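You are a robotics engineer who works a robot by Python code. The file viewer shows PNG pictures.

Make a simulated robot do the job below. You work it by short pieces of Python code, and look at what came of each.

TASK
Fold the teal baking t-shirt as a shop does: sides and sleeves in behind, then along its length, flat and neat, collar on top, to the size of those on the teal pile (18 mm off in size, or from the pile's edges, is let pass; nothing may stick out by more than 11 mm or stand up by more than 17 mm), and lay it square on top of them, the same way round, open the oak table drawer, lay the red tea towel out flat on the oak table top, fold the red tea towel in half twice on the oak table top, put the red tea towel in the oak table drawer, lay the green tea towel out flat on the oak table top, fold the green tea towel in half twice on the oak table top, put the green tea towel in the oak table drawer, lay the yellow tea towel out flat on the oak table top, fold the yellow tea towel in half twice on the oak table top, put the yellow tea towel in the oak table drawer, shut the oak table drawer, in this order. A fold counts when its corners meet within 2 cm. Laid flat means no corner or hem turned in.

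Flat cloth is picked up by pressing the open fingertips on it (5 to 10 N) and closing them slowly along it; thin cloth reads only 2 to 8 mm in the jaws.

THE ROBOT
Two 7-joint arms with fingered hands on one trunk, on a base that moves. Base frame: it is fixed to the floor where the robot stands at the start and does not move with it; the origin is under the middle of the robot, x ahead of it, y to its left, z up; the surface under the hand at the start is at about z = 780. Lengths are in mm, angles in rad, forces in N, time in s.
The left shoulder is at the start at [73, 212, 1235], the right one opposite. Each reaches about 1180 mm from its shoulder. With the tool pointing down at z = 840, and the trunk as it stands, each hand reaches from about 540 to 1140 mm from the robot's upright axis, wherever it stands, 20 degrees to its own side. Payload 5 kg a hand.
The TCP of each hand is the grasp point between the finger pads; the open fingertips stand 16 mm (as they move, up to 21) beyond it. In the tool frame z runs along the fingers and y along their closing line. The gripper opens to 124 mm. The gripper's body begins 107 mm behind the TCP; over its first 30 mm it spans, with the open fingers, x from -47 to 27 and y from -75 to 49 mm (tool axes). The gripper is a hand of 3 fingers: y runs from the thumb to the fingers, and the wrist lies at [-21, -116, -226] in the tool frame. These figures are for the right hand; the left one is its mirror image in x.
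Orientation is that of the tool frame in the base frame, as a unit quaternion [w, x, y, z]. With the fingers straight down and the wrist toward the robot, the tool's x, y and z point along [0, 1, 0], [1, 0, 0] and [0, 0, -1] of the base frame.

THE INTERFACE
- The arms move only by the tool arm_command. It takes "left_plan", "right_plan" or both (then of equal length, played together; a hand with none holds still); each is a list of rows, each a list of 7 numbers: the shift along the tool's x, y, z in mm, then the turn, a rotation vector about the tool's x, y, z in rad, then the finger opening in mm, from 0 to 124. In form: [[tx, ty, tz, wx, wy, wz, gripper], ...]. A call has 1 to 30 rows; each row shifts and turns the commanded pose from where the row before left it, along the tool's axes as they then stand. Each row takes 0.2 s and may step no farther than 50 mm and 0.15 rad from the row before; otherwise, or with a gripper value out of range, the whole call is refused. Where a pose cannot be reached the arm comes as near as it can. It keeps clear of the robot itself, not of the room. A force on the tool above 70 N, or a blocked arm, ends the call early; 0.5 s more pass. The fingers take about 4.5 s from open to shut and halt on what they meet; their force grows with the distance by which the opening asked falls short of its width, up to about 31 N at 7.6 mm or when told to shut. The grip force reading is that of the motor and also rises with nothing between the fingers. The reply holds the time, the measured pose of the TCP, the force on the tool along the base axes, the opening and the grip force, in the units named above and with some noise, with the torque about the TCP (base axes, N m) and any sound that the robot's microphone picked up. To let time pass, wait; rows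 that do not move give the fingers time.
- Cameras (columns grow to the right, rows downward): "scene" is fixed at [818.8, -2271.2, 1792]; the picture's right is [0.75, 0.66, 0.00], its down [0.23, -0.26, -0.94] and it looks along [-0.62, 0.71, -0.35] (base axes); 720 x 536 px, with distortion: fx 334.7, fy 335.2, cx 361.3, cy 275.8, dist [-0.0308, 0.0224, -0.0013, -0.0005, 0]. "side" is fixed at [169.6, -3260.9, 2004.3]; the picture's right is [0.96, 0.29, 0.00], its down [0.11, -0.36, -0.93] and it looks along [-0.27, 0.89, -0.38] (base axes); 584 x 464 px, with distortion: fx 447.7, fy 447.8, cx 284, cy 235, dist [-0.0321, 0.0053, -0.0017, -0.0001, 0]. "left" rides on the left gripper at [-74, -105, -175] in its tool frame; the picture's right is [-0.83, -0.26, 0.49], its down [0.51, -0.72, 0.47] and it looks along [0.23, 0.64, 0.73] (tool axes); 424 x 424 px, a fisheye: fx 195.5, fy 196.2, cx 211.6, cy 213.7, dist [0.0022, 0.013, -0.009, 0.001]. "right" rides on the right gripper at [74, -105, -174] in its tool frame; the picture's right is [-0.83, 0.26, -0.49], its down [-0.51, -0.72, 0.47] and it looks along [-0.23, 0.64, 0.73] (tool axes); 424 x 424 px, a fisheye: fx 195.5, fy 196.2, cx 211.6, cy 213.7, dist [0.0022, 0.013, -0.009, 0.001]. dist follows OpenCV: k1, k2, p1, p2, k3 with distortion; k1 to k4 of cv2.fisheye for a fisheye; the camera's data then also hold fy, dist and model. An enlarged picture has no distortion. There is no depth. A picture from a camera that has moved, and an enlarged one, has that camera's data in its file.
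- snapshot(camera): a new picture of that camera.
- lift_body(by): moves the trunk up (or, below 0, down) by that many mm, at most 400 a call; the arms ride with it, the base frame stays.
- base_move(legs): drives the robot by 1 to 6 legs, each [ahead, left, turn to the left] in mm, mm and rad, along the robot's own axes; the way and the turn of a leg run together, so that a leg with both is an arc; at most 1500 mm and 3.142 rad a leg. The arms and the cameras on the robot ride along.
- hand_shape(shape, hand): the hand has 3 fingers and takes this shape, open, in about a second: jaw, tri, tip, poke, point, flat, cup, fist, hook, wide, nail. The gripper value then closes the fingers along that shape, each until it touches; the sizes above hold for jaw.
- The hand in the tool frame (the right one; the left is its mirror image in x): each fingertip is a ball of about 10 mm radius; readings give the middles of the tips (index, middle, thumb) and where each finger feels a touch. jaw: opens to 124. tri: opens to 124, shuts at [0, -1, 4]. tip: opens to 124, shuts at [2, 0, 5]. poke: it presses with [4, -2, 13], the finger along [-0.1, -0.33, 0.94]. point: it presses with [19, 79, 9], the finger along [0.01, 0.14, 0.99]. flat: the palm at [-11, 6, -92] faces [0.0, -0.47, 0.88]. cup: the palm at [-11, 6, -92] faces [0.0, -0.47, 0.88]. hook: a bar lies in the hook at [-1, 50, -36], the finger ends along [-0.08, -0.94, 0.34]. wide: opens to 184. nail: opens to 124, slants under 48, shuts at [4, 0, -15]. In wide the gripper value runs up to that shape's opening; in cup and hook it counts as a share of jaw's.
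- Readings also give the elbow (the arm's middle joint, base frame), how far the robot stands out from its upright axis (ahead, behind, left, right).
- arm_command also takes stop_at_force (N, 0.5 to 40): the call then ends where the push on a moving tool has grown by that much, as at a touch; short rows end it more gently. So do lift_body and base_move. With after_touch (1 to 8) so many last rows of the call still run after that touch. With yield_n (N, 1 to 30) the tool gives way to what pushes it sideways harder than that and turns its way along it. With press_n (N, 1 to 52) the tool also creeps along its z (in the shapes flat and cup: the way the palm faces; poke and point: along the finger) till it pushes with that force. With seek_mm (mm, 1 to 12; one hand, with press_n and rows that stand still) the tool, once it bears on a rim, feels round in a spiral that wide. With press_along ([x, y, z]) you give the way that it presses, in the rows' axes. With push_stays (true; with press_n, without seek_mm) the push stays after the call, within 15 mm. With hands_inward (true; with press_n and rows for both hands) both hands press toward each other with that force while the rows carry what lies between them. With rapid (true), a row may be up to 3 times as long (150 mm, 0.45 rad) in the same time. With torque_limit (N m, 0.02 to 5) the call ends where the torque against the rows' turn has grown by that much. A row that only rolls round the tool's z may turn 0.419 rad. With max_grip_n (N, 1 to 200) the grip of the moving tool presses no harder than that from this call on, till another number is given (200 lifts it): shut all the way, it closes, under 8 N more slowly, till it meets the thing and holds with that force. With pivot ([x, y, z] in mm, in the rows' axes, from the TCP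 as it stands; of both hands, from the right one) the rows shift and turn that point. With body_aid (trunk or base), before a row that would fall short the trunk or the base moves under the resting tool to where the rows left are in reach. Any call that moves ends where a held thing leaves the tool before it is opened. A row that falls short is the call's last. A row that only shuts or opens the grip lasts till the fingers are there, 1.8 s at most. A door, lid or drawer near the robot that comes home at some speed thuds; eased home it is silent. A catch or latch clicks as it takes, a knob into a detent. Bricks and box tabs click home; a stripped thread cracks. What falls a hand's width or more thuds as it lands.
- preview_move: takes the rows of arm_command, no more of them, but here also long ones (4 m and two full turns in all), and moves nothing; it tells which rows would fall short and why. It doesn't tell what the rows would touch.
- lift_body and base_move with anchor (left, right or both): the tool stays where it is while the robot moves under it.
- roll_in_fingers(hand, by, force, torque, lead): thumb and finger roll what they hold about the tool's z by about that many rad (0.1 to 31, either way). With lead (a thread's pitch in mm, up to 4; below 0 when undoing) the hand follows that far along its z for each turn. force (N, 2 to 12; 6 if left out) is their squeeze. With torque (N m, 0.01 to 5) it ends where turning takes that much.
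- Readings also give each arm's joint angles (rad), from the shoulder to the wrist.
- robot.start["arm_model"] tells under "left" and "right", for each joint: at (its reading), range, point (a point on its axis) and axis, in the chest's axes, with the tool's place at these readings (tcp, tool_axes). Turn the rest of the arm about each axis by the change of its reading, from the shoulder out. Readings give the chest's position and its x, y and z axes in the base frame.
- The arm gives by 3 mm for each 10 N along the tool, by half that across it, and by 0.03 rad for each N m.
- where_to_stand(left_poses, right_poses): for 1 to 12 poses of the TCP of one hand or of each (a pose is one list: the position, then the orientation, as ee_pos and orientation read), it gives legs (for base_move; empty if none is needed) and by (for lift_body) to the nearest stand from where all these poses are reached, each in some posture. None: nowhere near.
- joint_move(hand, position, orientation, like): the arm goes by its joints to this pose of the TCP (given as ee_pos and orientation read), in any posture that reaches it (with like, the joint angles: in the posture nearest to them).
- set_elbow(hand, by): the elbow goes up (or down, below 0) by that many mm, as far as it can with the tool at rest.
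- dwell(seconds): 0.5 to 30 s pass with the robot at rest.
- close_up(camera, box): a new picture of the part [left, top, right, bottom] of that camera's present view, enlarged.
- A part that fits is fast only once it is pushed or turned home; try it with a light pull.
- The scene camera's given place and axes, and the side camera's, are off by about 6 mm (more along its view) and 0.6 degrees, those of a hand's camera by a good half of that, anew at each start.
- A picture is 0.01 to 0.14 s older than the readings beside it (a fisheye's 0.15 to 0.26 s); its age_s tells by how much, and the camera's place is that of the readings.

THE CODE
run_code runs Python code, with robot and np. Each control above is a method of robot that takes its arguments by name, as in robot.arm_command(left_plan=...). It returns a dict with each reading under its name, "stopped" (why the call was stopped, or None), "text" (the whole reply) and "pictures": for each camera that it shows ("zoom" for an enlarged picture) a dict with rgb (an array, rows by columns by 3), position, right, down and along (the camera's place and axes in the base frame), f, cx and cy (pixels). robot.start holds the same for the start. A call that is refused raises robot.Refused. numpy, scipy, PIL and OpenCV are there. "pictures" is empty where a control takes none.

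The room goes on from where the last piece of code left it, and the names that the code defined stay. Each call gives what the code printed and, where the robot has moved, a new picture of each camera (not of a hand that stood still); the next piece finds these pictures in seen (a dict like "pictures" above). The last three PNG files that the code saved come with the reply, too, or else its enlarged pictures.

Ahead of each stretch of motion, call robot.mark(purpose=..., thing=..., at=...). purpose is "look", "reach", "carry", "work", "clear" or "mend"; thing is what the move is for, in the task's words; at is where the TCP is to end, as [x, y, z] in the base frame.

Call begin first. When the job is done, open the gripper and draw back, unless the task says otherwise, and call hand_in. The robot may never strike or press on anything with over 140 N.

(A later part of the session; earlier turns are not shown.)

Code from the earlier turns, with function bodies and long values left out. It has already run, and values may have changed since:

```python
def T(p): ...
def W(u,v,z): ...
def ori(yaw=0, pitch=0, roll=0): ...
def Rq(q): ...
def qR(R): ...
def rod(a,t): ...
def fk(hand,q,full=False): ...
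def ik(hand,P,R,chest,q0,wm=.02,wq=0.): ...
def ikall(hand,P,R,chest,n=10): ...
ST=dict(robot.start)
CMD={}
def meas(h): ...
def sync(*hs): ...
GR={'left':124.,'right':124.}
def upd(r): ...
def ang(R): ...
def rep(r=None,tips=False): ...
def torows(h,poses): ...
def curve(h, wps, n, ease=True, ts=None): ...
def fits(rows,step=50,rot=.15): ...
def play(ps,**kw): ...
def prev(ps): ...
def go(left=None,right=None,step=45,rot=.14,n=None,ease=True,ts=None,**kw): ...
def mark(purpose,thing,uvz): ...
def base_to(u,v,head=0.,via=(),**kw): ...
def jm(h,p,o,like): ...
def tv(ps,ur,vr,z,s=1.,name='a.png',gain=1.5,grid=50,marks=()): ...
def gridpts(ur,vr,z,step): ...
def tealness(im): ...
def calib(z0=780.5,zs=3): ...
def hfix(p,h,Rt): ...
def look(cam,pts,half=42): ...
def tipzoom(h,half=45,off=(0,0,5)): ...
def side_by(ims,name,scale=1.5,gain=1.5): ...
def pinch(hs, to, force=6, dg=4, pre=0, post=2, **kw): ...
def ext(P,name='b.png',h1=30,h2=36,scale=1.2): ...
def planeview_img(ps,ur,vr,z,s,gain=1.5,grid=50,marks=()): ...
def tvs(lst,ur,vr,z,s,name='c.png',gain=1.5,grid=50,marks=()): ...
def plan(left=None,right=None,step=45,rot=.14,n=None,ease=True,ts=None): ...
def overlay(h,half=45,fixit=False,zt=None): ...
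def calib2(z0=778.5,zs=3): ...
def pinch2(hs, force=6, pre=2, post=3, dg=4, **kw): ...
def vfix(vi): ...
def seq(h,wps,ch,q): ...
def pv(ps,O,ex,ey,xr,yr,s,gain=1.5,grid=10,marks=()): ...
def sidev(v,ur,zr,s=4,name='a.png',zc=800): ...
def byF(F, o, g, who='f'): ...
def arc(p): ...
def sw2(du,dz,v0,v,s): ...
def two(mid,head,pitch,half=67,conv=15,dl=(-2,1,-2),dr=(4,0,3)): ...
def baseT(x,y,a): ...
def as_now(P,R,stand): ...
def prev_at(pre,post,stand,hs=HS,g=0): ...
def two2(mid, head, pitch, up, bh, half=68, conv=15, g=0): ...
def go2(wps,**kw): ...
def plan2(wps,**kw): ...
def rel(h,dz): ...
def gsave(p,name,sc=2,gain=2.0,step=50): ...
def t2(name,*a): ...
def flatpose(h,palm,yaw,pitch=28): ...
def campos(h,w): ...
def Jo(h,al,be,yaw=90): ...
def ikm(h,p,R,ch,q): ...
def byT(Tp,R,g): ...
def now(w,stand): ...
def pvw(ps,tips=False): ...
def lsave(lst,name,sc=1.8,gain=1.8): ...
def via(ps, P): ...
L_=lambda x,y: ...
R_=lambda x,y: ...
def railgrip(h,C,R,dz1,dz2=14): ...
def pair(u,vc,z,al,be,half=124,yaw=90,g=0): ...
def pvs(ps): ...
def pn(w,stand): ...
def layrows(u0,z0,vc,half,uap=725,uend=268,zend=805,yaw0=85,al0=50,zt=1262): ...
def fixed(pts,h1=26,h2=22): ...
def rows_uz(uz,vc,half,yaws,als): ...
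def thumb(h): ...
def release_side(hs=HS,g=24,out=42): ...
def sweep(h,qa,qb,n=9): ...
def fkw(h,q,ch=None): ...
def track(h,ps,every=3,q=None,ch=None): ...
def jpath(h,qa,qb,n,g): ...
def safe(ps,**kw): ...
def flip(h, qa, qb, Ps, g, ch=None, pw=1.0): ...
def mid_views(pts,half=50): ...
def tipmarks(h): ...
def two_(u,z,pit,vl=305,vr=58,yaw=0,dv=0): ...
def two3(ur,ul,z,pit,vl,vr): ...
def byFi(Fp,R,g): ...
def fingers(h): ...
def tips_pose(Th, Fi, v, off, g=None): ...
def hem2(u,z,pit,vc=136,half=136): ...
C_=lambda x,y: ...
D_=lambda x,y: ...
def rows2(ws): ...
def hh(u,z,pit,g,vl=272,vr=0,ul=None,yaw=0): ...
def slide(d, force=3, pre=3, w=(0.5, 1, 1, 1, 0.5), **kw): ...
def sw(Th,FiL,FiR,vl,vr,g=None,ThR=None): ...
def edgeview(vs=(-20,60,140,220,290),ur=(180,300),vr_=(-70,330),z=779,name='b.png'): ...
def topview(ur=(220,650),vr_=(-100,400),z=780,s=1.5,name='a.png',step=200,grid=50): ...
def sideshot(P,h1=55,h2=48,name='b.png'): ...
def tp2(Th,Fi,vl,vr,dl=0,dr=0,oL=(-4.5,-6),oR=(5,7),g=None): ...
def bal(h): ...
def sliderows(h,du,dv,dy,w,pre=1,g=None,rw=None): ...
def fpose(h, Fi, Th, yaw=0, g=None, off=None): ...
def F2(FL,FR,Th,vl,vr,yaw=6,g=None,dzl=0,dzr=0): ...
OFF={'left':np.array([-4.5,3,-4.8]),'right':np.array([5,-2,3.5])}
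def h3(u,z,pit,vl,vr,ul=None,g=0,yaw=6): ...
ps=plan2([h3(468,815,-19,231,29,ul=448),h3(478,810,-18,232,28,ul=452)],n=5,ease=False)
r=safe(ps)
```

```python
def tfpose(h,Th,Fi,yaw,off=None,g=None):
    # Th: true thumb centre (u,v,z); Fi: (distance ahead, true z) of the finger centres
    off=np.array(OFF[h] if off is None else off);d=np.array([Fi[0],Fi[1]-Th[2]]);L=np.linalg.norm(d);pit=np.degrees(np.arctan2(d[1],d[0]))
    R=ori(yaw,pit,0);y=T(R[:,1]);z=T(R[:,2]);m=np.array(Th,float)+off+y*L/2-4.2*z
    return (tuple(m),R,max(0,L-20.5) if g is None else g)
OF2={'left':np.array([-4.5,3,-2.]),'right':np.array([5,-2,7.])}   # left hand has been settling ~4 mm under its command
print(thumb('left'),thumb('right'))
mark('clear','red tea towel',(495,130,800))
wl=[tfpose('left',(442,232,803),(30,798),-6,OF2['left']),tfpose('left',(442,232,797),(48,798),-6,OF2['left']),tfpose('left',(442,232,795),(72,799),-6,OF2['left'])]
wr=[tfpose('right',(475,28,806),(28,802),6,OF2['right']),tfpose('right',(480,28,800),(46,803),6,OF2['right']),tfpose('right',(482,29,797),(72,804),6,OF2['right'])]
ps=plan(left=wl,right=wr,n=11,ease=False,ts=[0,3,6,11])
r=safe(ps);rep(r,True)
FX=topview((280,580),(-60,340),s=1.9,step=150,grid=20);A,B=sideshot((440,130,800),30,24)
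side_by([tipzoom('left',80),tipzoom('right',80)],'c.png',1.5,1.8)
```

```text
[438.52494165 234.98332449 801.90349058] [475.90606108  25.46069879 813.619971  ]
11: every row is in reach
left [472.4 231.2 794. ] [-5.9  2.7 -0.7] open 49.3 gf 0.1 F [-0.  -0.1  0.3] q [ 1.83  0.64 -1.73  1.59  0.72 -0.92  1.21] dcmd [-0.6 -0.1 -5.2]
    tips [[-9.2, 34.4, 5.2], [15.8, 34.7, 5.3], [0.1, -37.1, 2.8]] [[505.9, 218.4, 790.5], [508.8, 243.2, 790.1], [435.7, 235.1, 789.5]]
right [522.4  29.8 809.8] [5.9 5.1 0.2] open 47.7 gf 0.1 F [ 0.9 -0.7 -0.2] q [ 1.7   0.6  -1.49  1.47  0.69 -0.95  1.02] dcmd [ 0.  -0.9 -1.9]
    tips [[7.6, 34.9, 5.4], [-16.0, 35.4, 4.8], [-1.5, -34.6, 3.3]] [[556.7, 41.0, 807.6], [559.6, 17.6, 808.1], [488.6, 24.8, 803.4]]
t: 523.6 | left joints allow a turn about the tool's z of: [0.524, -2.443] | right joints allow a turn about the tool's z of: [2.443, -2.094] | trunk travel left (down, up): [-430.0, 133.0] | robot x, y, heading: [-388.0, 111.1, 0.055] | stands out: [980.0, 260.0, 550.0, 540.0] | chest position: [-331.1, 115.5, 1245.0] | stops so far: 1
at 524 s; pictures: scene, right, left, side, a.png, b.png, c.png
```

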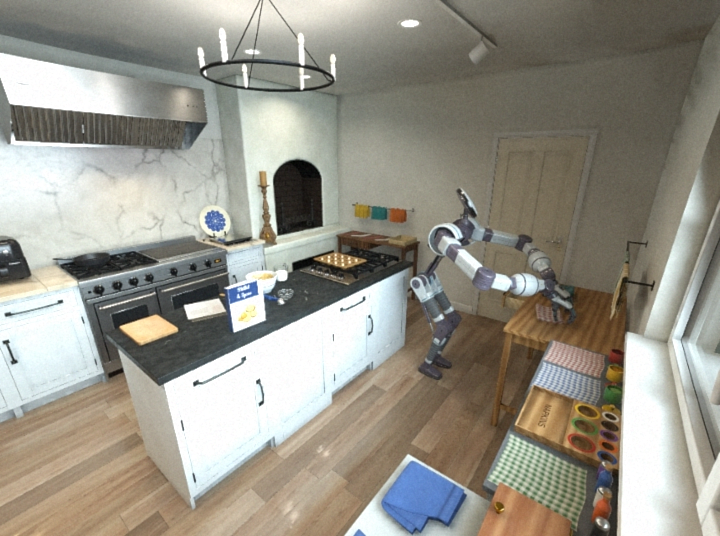

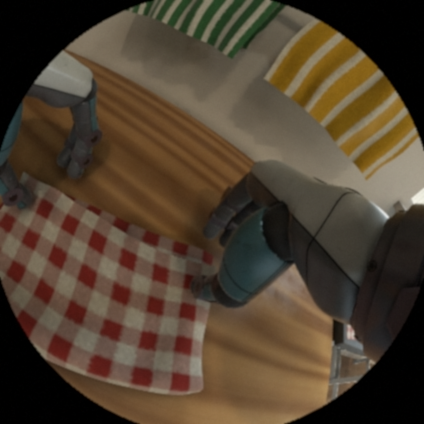

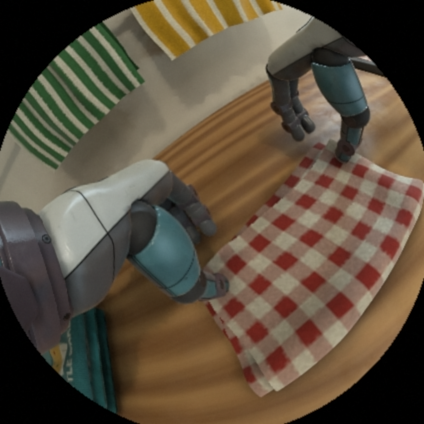

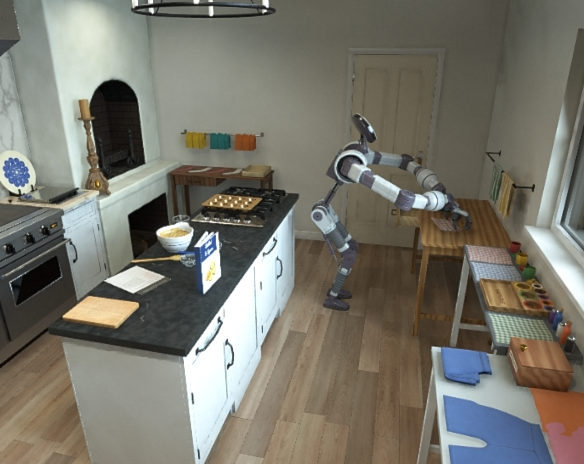

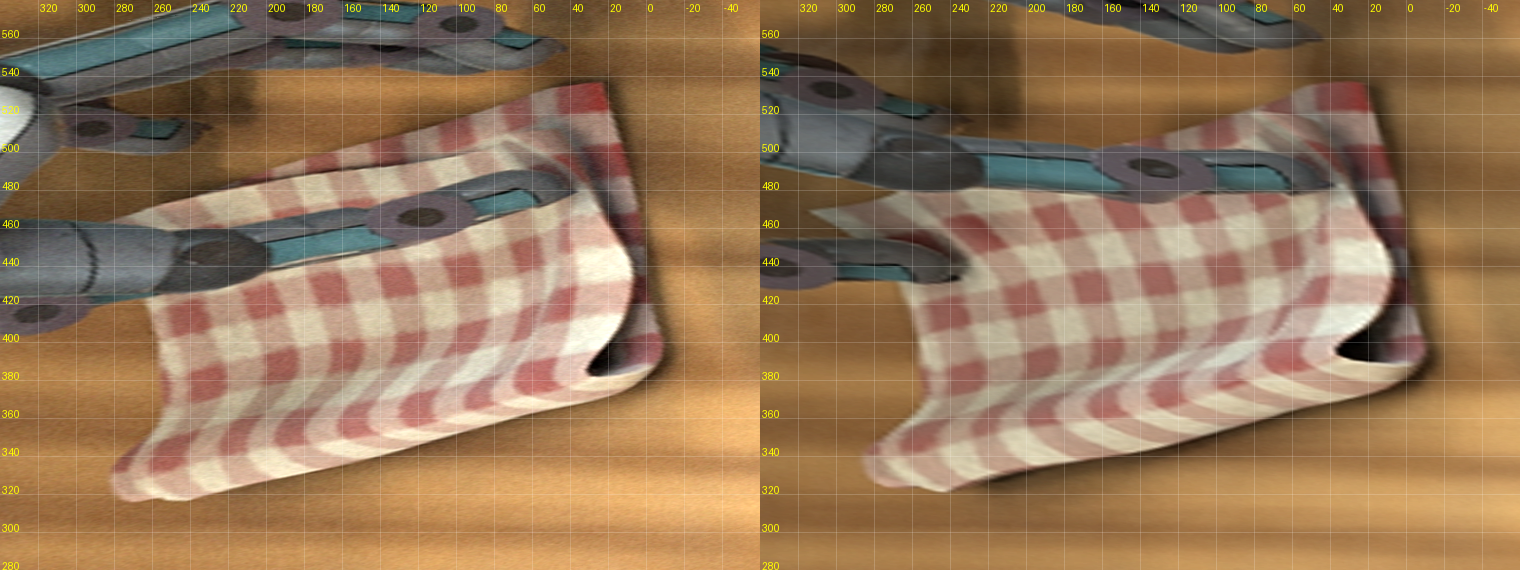

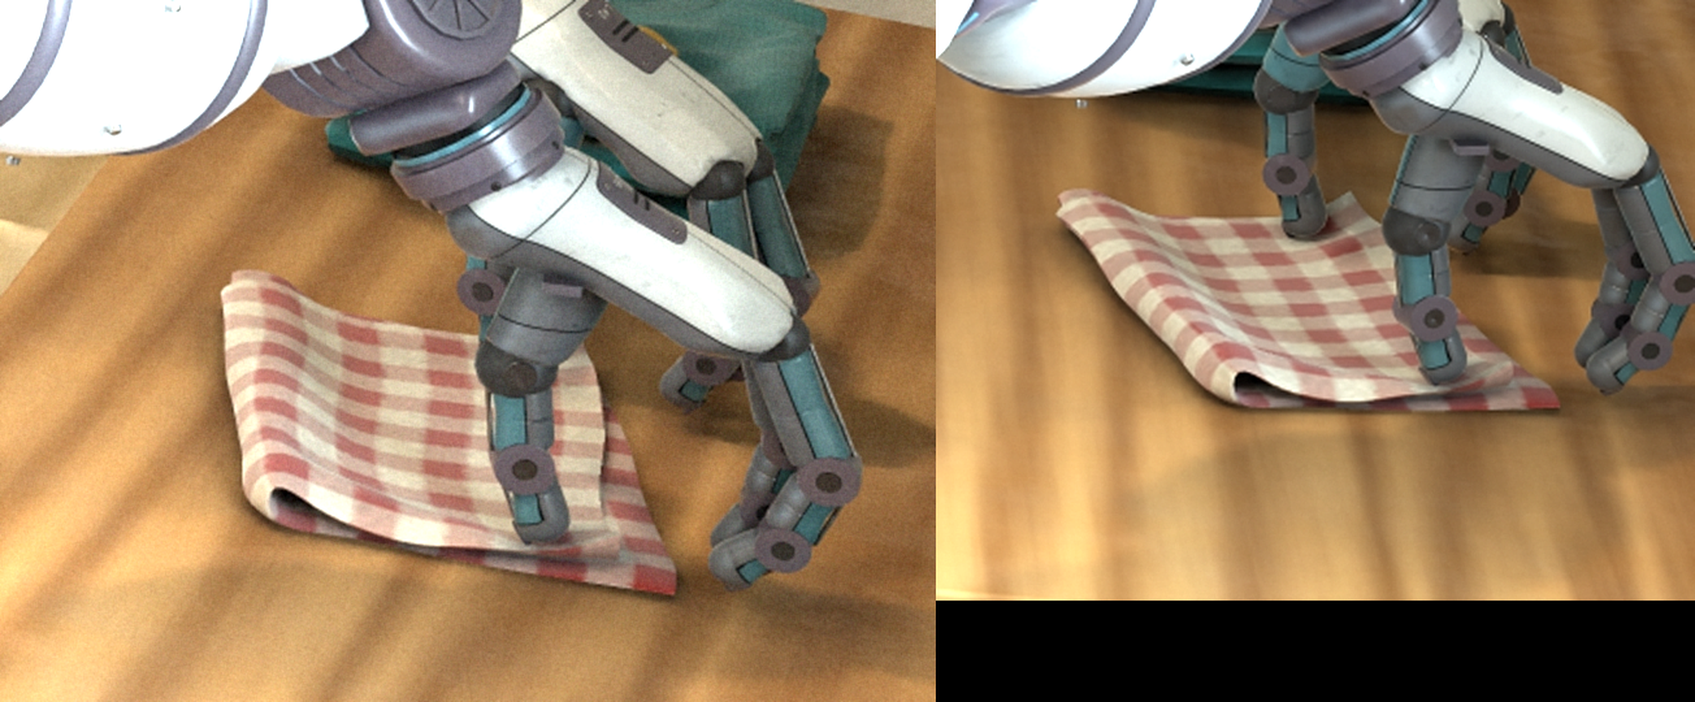

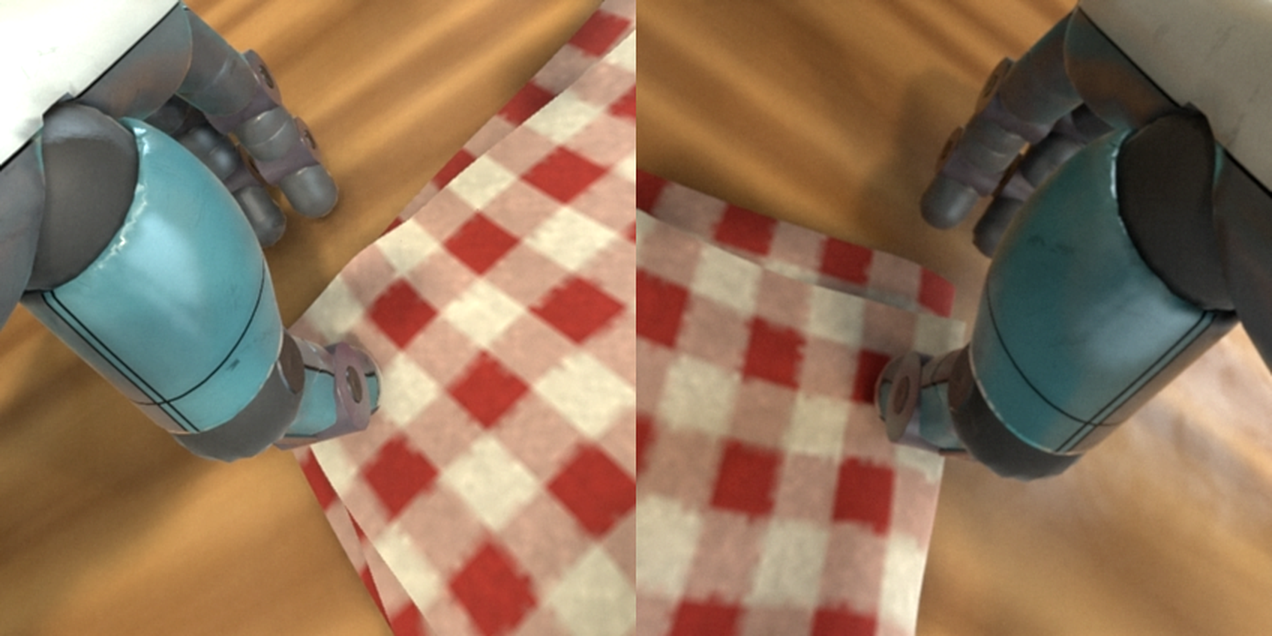

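```python
mark('mend','red tea towel',(465,25,810))
wl=[(tuple(T(CMD['left'][0])+[0,0,-3.5]),None,None)]*2
wr=[((520,29,830),(8,2,0),52),((470,20,845),(11,-6,0),80)]
r=safe(plan(left=wl,right=wr,n=6,ts=[0,1,3]));
r=upd(robot.hand_shape(shape='wide',hand='right'));GR['right']=ST['right_opening'];rep(r,True)
```

```text
6: every row is in reach
left [471.5 230.7 793.3] [-5.9  2.4 -0.7] open 51.4 gf 0.0 F [-1.5  0.1  4.8] q [ 1.83  0.64 -1.73  1.59  0.73 -0.92  1.2 ] dcmd [-1.6 -0.5 -2.4]
    tips [[-9.2, 34.4, 5.2], [15.8, 34.7, 5.3], [0.2, -35.5, 4.3]] [[504.9, 217.9, 789.6], [507.8, 242.8, 789.3], [436.4, 234.5, 787.5]]
right [470.6  19.1 843.1] [10.8 -6.3  0.5] open 178.7 gf 0.0 F [ 0.5 -0.5  0.1] q [ 1.78  0.65 -1.5   1.53  0.98 -1.07  0.82] dcmd [ 0.6 -0.9 -1.9]
    tips [[9.3, 100.4, -19.4], [-15.6, 99.8, -17.5], [-0.4, -101.3, -18.4]] [[569.0, 47.2, 851.4], [572.9, 22.6, 849.4], [373.8, 0.1, 872.5]]
t: 527.0 | trunk travel left (down, up): [-430.0, 133.0] | robot x, y, heading: [-388.0, 111.1, 0.055] | stands out: [970.0, 260.0, 550.0, 560.0] | chest position: [-331.6, 115.4, 1245.4] | stops so far: 1
at 527 s; pictures: scene, right, side
```

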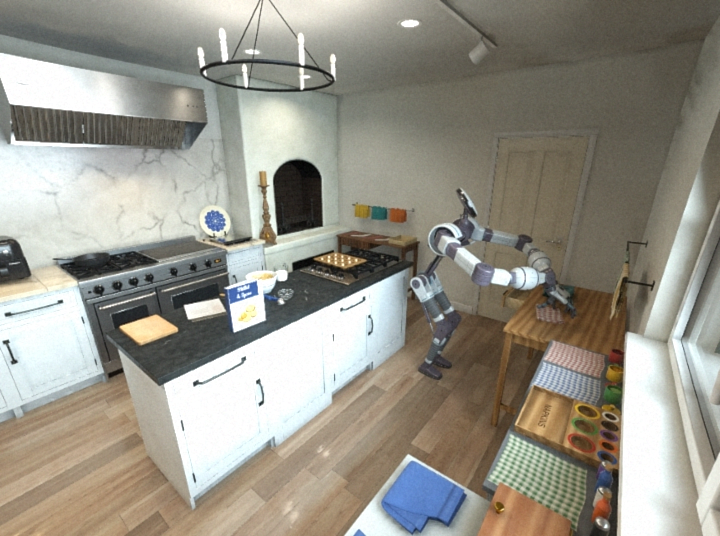

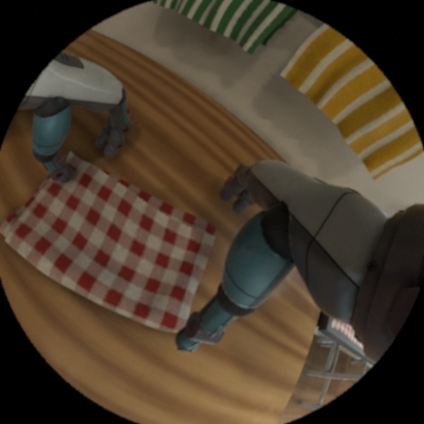

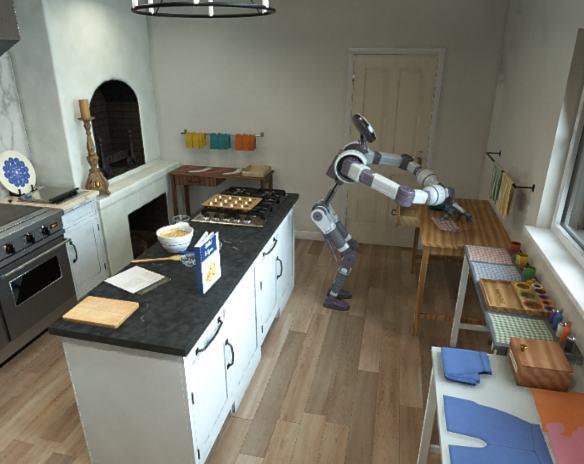

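```python
def wpose(h,Fi,Th,yaw,zt=-18.5,off=None):
    # Fi: true finger centre (u,v,z); Th: (distance back, true z) of the thumb; wide shape
    off=np.array(OF2[h] if off is None else off);d=np.array([Th[0],Fi[2]-Th[1]]);L=np.linalg.norm(d);pit=np.degrees(np.arctan2(d[1],d[0]))
    R=ori(yaw,pit,0);y=T(R[:,1]);z=T(R[:,2]);m=np.array(Fi,float)+off-y*L/2-zt*z
    return (tuple(m),R,L-21)
ps=plan(right=[wpose('right',(549,48,808),(186,832),12)],n=5)
r=safe(ps);rep(r,True)
FX=topview((280,580),(-60,340),s=1.9,step=150,grid=20);A,B=sideshot((450,40,800),24,18)
HR=look('right',[W(530,40,785),W(390,20,795)],40);side_by(HR,'c.png',1.5,1.8)
```

```text
5: every row is in reach
left [471.6 230.8 793.3] [-5.9  2.4 -0.7] open 51.4 gf 0.0 F [-1.6 -0.   5. ] q [ 1.83  0.64 -1.73  1.59  0.73 -0.92  1.2 ] dcmd [-1.5 -0.4 -2.4]
    tips [[-9.2, 34.4, 5.2], [15.8, 34.7, 5.3], [-0.3, -36.6, 4.6]] [[505.0, 218.0, 789.6], [507.9, 242.9, 789.3], [435.4, 234.2, 787.2]]
right [461.2  25.2 807. ] [12.1 -7.7  0.2] open 170.4 gf 4.9 F [ 0.7 -0.3  0.2] q [ 1.75  0.63 -1.52  1.52  0.97 -1.04  0.81] dcmd [ 0.4 -1.  -1.7]
    tips [[8.3, 91.7, -11.8], [-16.2, 93.3, -11.3], [-0.1, -92.9, -8.7]] [[549.9, 52.6, 806.5], [556.4, 28.9, 805.7], [372.3, 6.1, 828.0]]
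t: 528.5 | right joints allow a turn about the tool's z of: [2.618, -2.094] | trunk travel left (down, up): [-430.0, 133.0] | robot x, y, heading: [-388.0, 111.1, 0.055] | stands out: [960.0, 260.0, 550.0, 550.0] | chest position: [-331.3, 115.5, 1244.6] | stops so far: 1
at 528 s; pictures: scene, right, side, a.png, b.png, c.png
```

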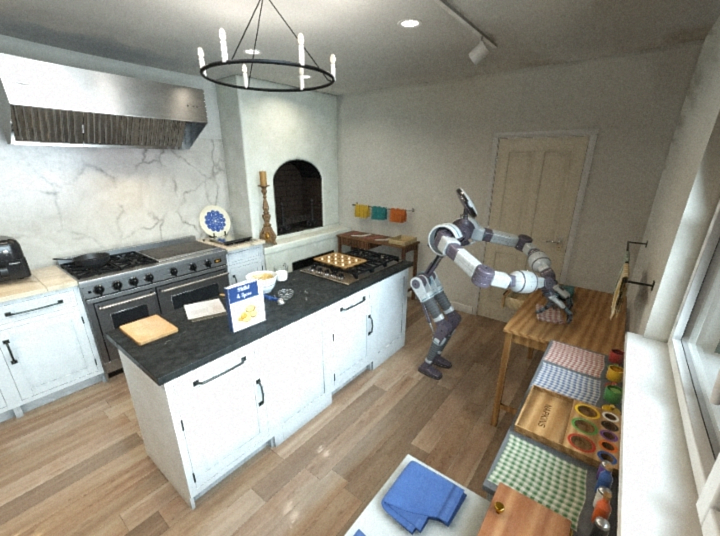

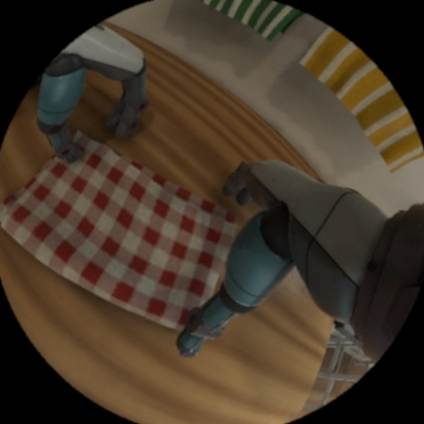

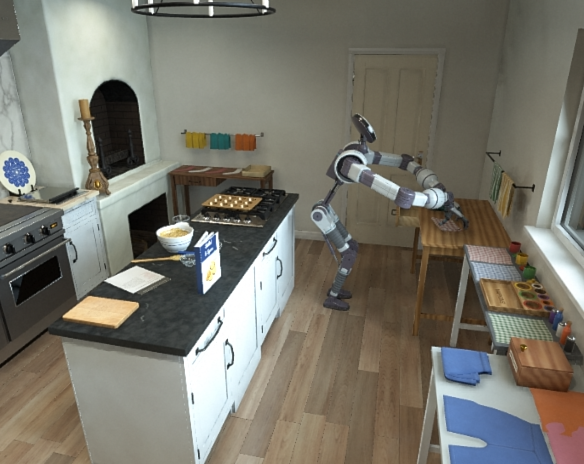

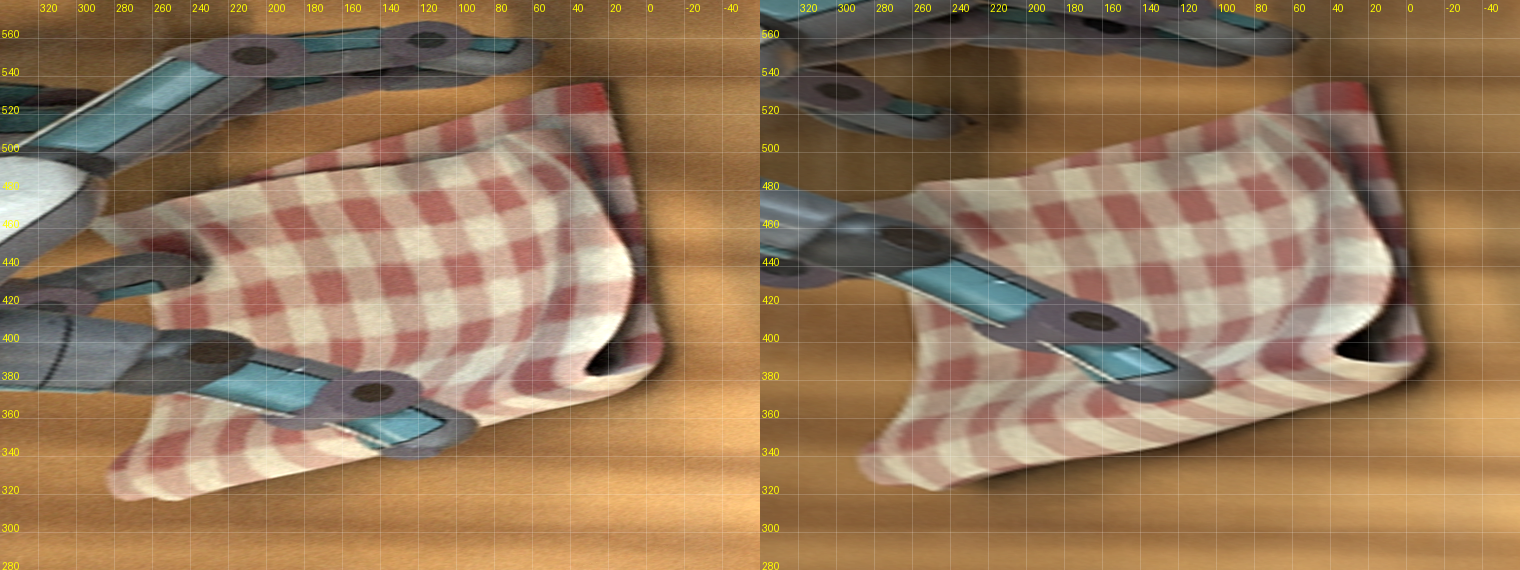

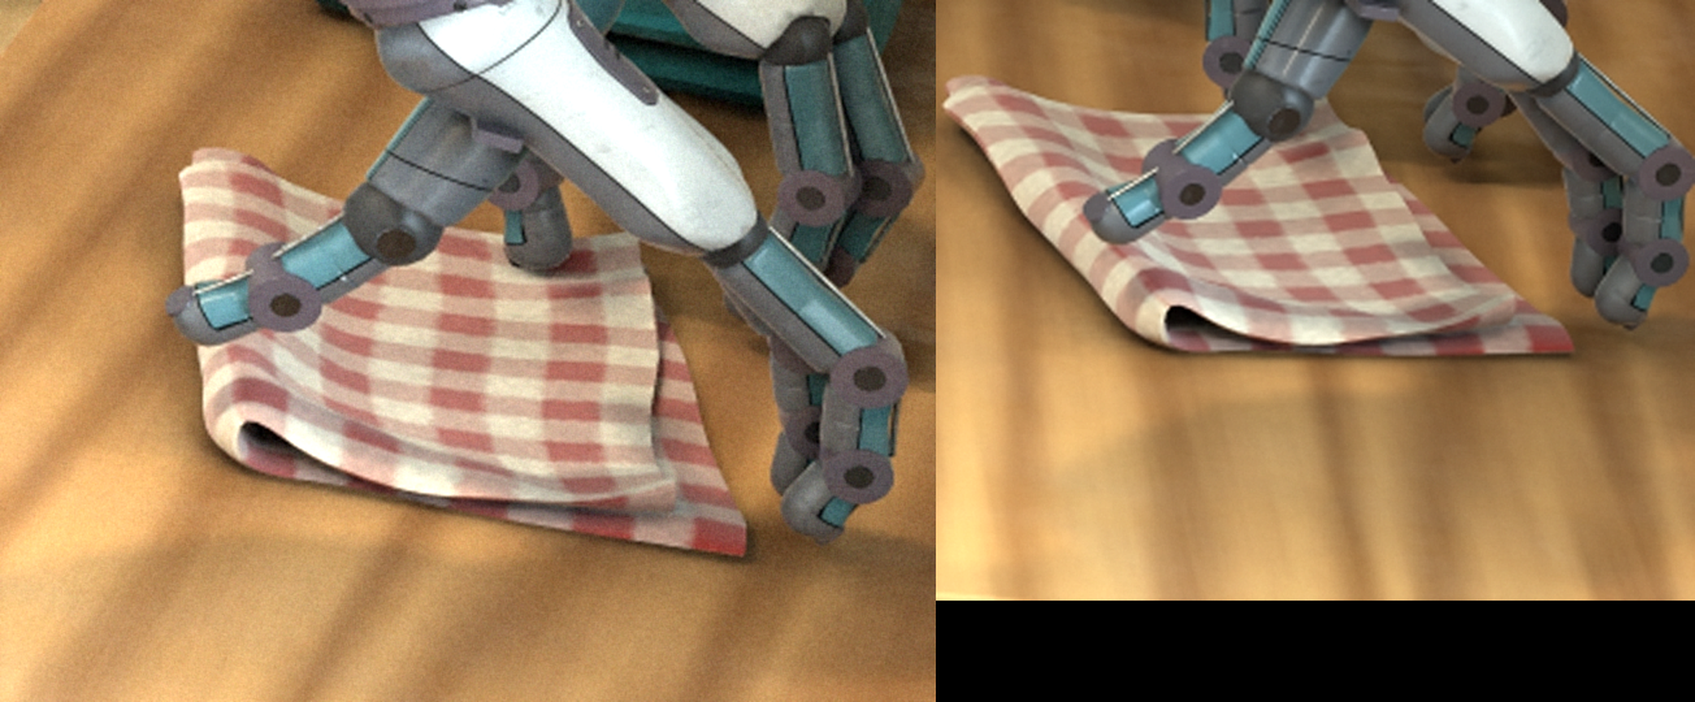

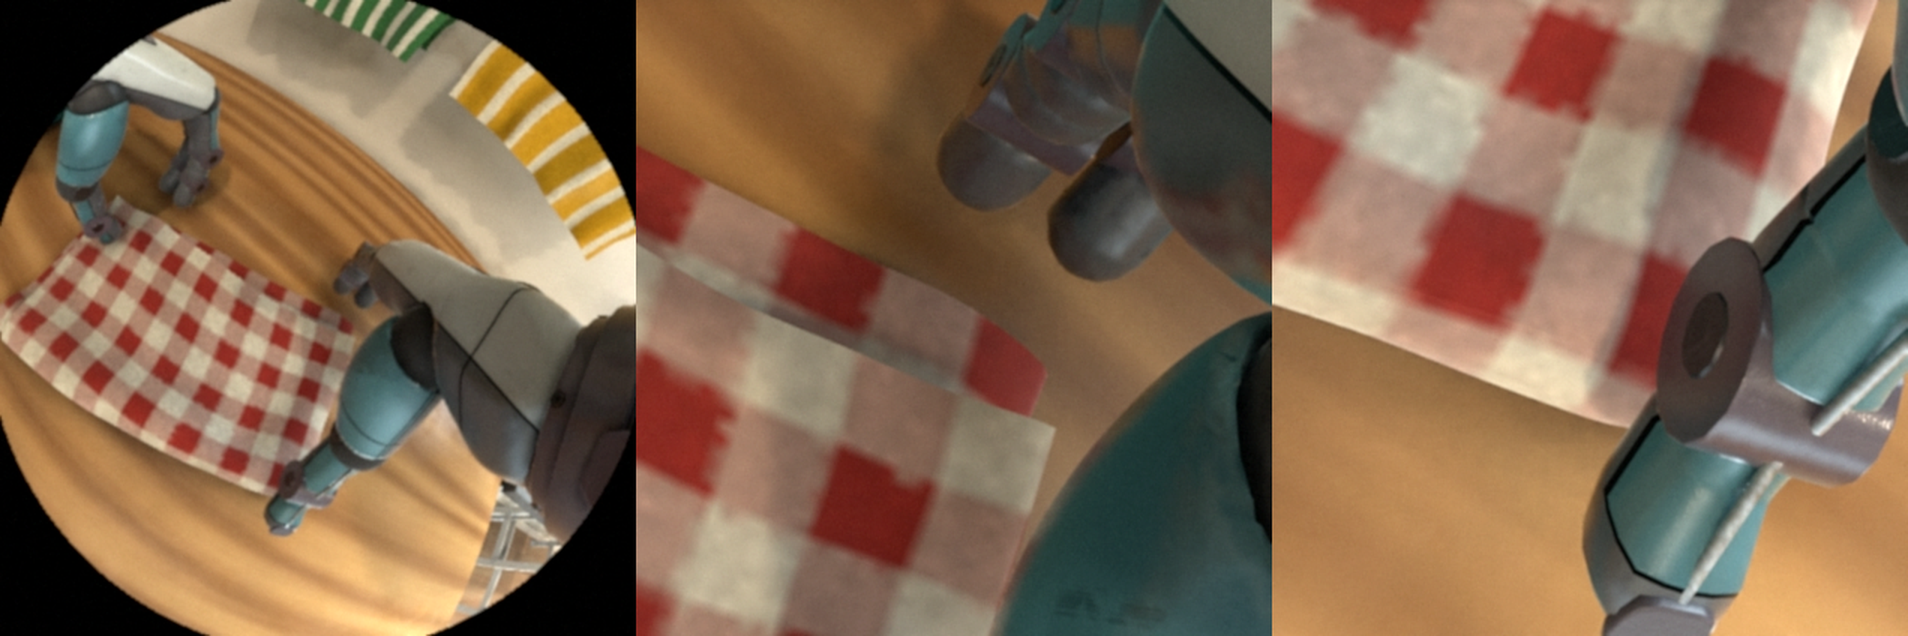

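```python
def wpose(h,Fi,Th,yaw,off=None):
    off=np.array(OF2[h] if off is None else off);d=np.array([Th[0],Fi[2]-Th[1]]);L=np.linalg.norm(d)
    zf=np.interp(L,[143,165,185,201],[4.5,-2.5,-11.5,-18.5]);zt=np.interp(L,[143,165,185,201],[2.5,-1.5,-8.7,-18.4])
    pit=np.degrees(np.arctan2(d[1],d[0])+(zf-zt)/L)
    R=ori(yaw,pit,0);y=T(R[:,1]);z=T(R[:,2]);m=np.array(Fi,float)+off-y*L/2-zf*z
    return (tuple(m),R,L-20)
mark('mend','red tea towel',(470,30,795))
F=(546,45,791)
ps=plan(right=[wpose('right',(547,45,794),(168,823),8),wpose('right',F,(164,817),8)],n=6,ease=False)
ps['right'].append(ps['right'][-1])
r=safe(ps);rep(None,True)
A,B=sideshot((450,40,800),24,18)
```

```text
7: every row is in reach
left [471.7 230.8 793.3] [-5.9  2.4 -0.7] open 51.8 gf 0.1 F [-0.9 -0.   4.6] q [ 1.83  0.64 -1.73  1.59  0.73 -0.92  1.2 ] dcmd [-1.4 -0.4 -2.4]
    tips [[-9.2, 34.4, 5.2], [15.8, 34.7, 5.3], [-0.3, -36.6, 4.6]] [[505.1, 218.0, 789.6], [508.0, 242.9, 789.3], [435.5, 234.2, 787.2]]
right [469.   31.  807.1] [ 8.1 -9.4  0.3] open 149.9 gf 1.0 F [ 0.4 -0.5  0.4] q [ 1.75  0.6  -1.52  1.47  0.98 -1.09  0.85] dcmd [-0.4 -0.5 -1.5]
    tips [[8.2, 81.4, -3.0], [-16.3, 83.8, -2.7], [-0.3, -82.6, -3.2]] [[547.9, 50.5, 796.8], [553.6, 26.6, 796.0], [388.9, 19.3, 823.8]]
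at 530 s; pictures: scene, right, side, b.png
```

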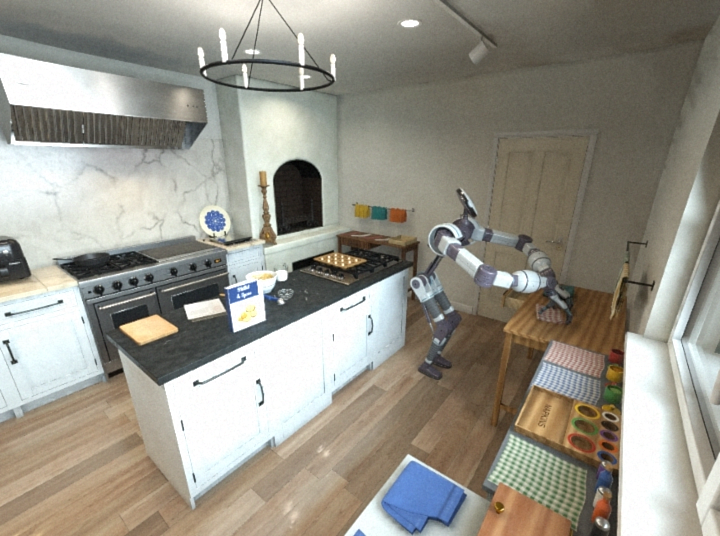

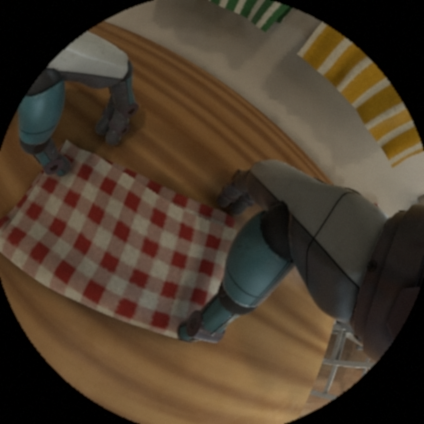

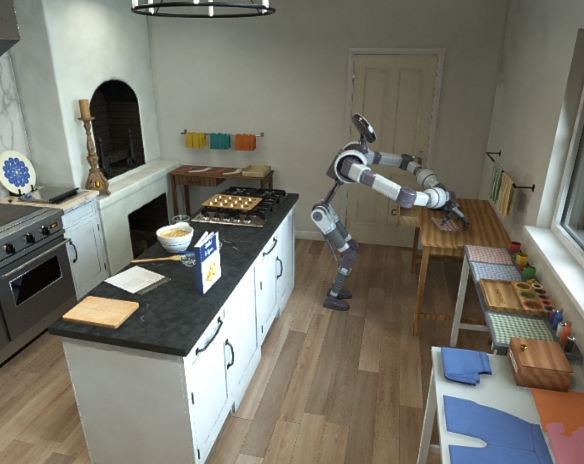

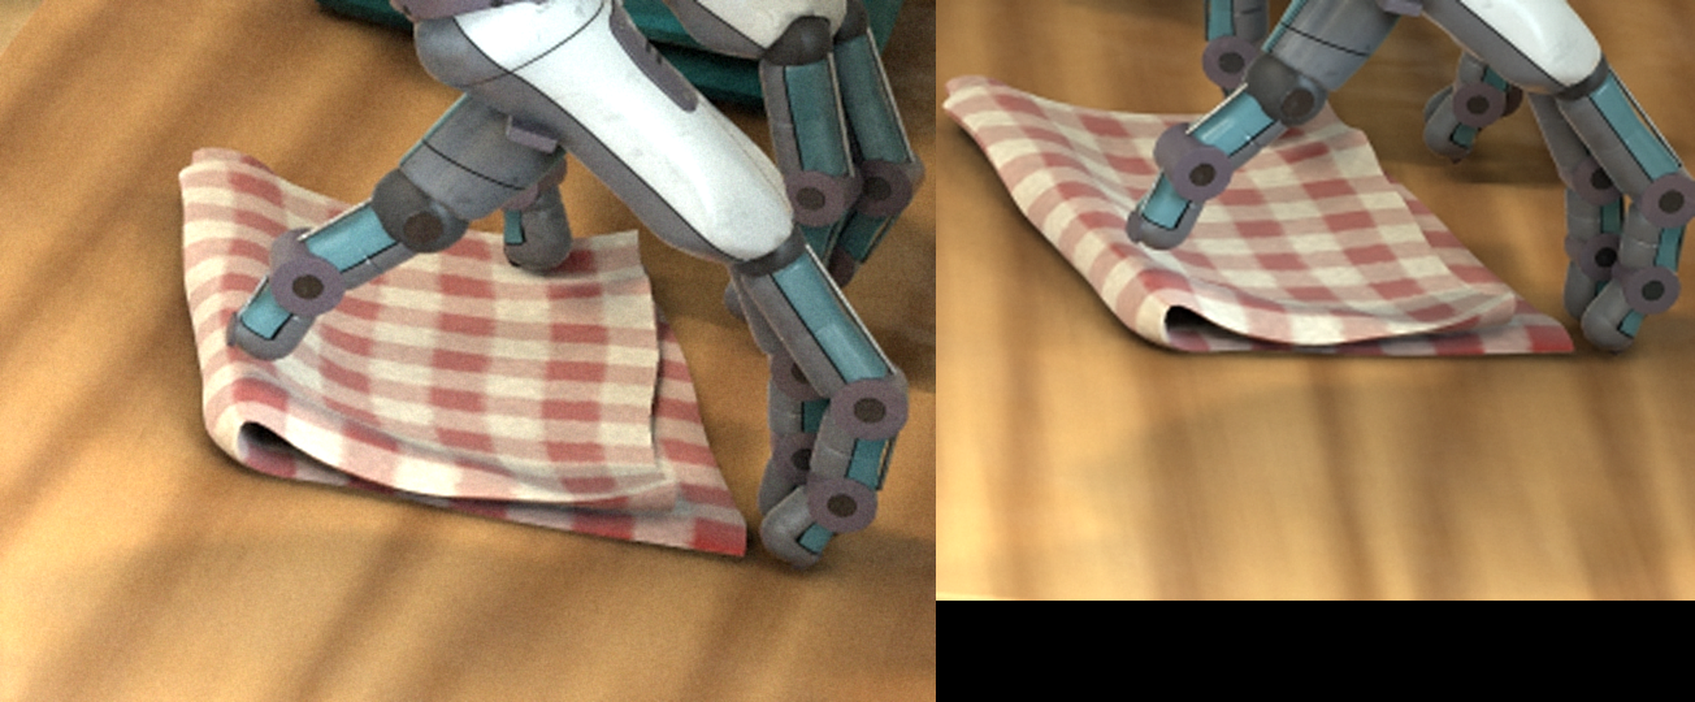

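```python
F=(544,45,790)
ps=plan(right=[wpose('right',F,(163,809),8),wpose('right',F,(153,805),8),wpose('right',F,(143,802),8)],n=8,ease=False,ts=[0,2,5,8])
ps['right']+= [ps['right'][-1]]*2
r=safe(ps);rep(None,True)
A,B=sideshot((450,40,800),24,18)
FX=topview((280,580),(-60,340),s=1.9,step=150,grid=20)
```

```text
10: every row is in reach
left [471.7 230.7 793.7] [-5.9  2.4 -0.7] open 50.4 gf 0.0 F [-0.9 -0.   5. ] q [ 1.83  0.64 -1.73  1.58  0.72 -0.92  1.2 ] dcmd [-1.4 -0.5 -2. ]
    tips [[-9.2, 34.4, 5.2], [15.8, 34.7, 5.3], [-0.3, -36.6, 4.6]] [[505.1, 217.9, 790.0], [508.0, 242.8, 789.7], [435.5, 234.1, 787.6]]
right [478.1  32.5 804.9] [ 8.2 -3.9  0.4] open 107.8 gf 3.0 F [ 0.3 -0.7  0.4] q [ 1.74  0.61 -1.52  1.5   0.87 -1.02  0.92] dcmd [-0.3 -0.6 -1.5]
    tips [[7.9, 55.5, 5.8], [-16.2, 62.5, 4.7], [0.3, -59.4, 4.5]] [[531.4, 48.2, 795.4], [541.8, 25.3, 795.9], [419.1, 24.3, 804.4]]
at 533 s; pictures: scene, right, side, b.png, a.png
```

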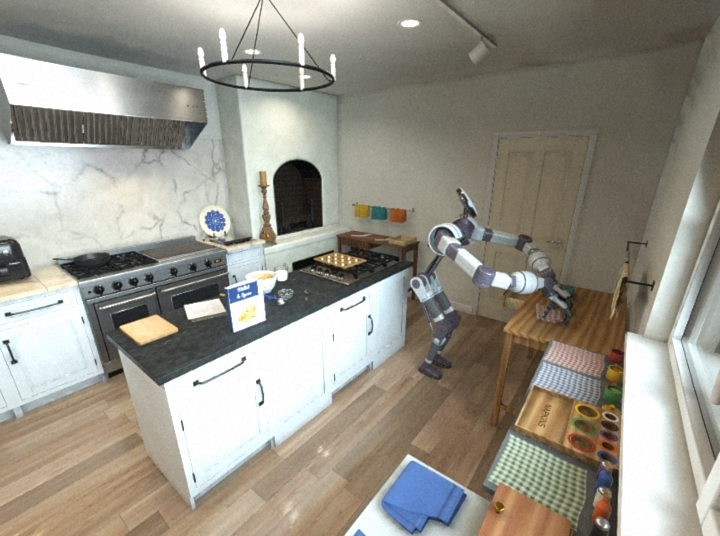

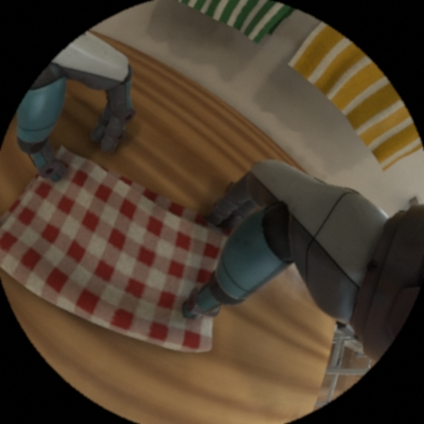

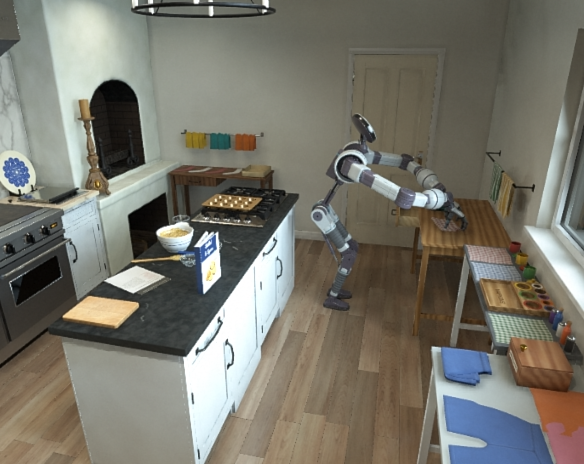

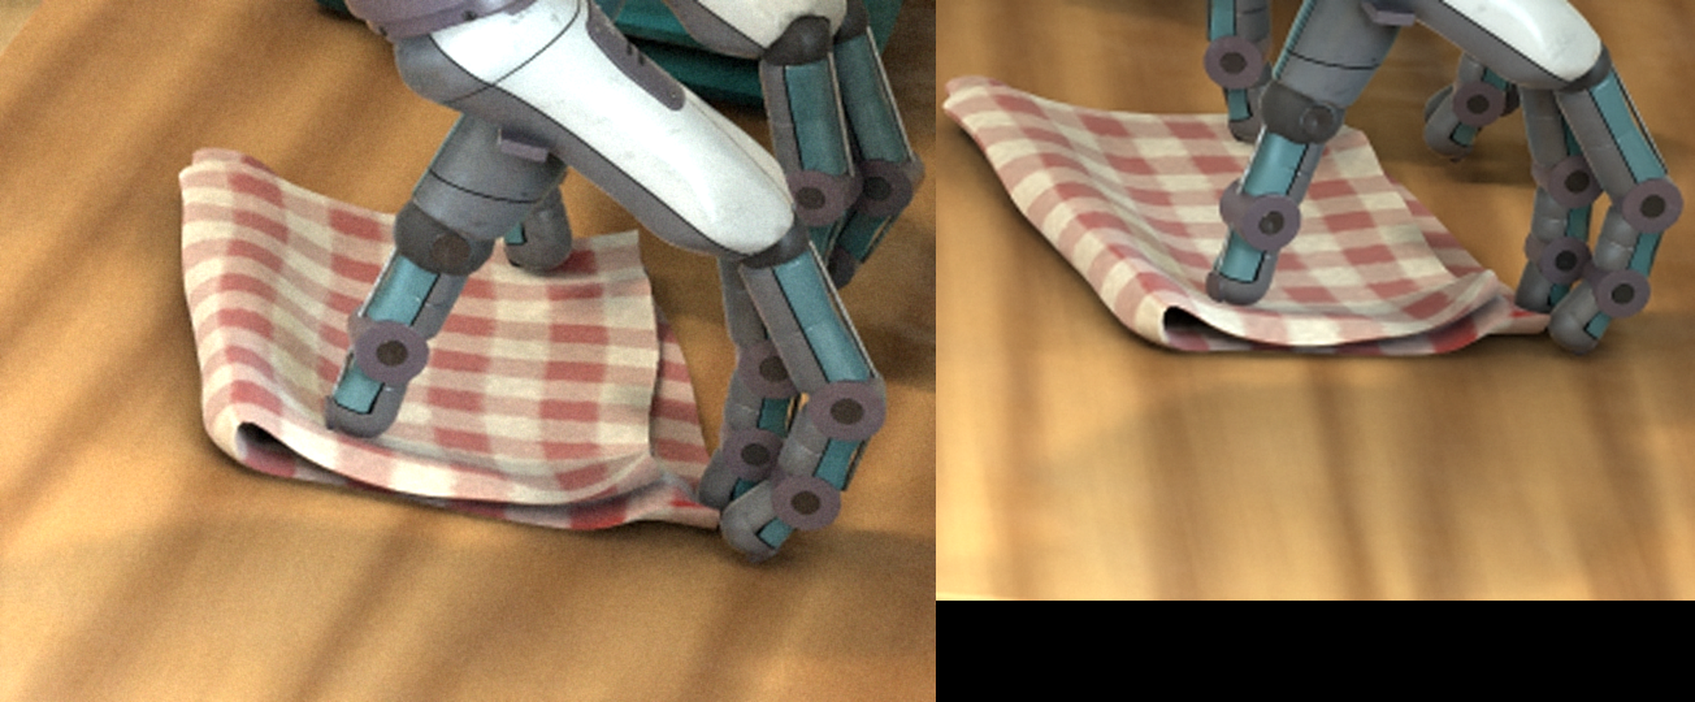

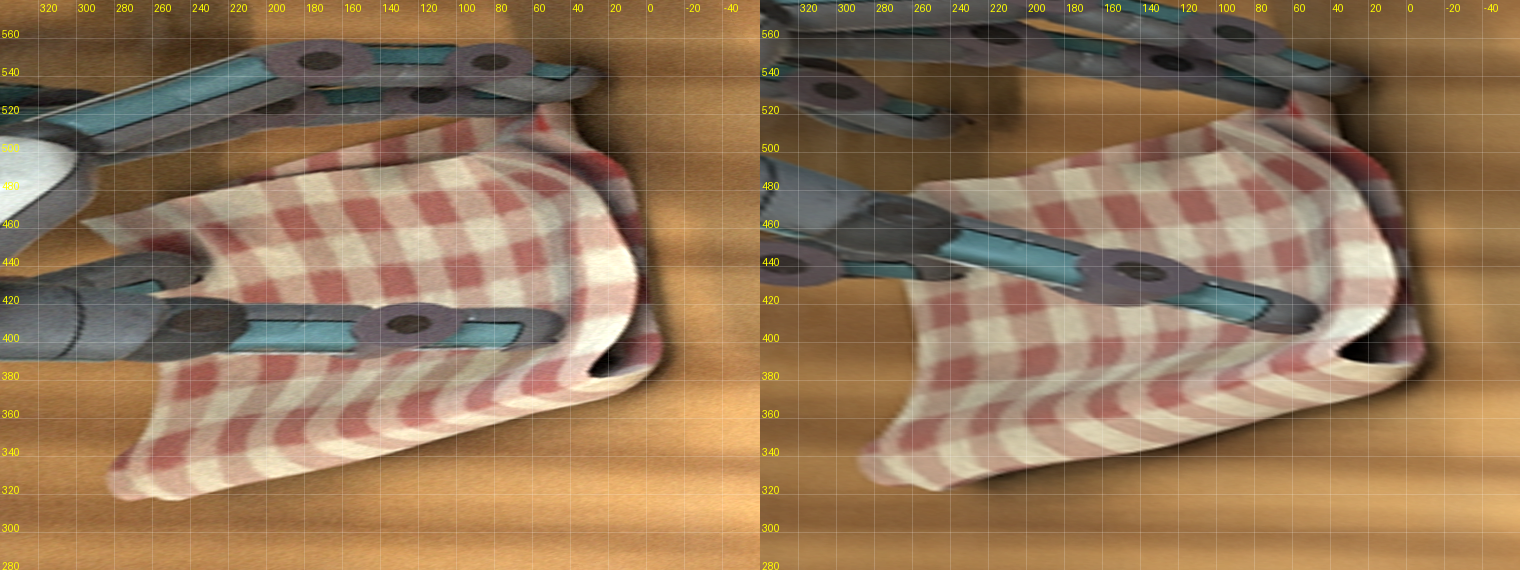

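```python
p=T(CMD['right'][0])
ps=plan(right=[((p[0]+14,p[1]+2,p[2]+3),None,None),((p[0]-5,p[1]-2,p[2]+24),(8,2,0),None)],n=5,ease=False,ts=[0,2,5])
r=safe(ps);rep(None,True)
A,B=sideshot((430,20,795),16,12)
FX=topview((280,580),(-60,340),s=1.9,step=150,grid=20)
HR=look('right',[W(530,40,785),W(390,20,795)],40);side_by(HR[1:],'c.png',1.8,1.8)
```

```text
5: every row is in reach
left [471.7 230.8 793.6] [-5.9  2.4 -0.7] open 51.5 gf 0.0 F [-0.8 -0.2  1.9] q [ 1.83  0.64 -1.73  1.59  0.73 -0.92  1.2 ] dcmd [-1.4 -0.4 -2.1]
    tips [[-9.2, 34.4, 5.2], [15.8, 34.7, 5.3], [-0.3, -36.6, 4.6]] [[505.1, 218.0, 789.9], [508.0, 242.9, 789.6], [435.5, 234.2, 787.5]]
right [491.4  34.5 810.4] [ 8.1 -2.8  0.2] open 116.6 gf 0.1 F [ 0.4 -0.5  0. ] q [ 1.74  0.6  -1.52  1.48  0.86 -1.02  0.91] dcmd [0. 0. 0.]
    tips [[8.1, 70.9, 3.9], [-15.8, 70.7, 4.9], [0.5, -72.3, 1.6]] [[560.1, 52.5, 803.0], [563.3, 28.8, 802.0], [419.7, 24.8, 812.4]]
at 537 s; pictures: scene, right, side, b.png, a.png, c.png
```

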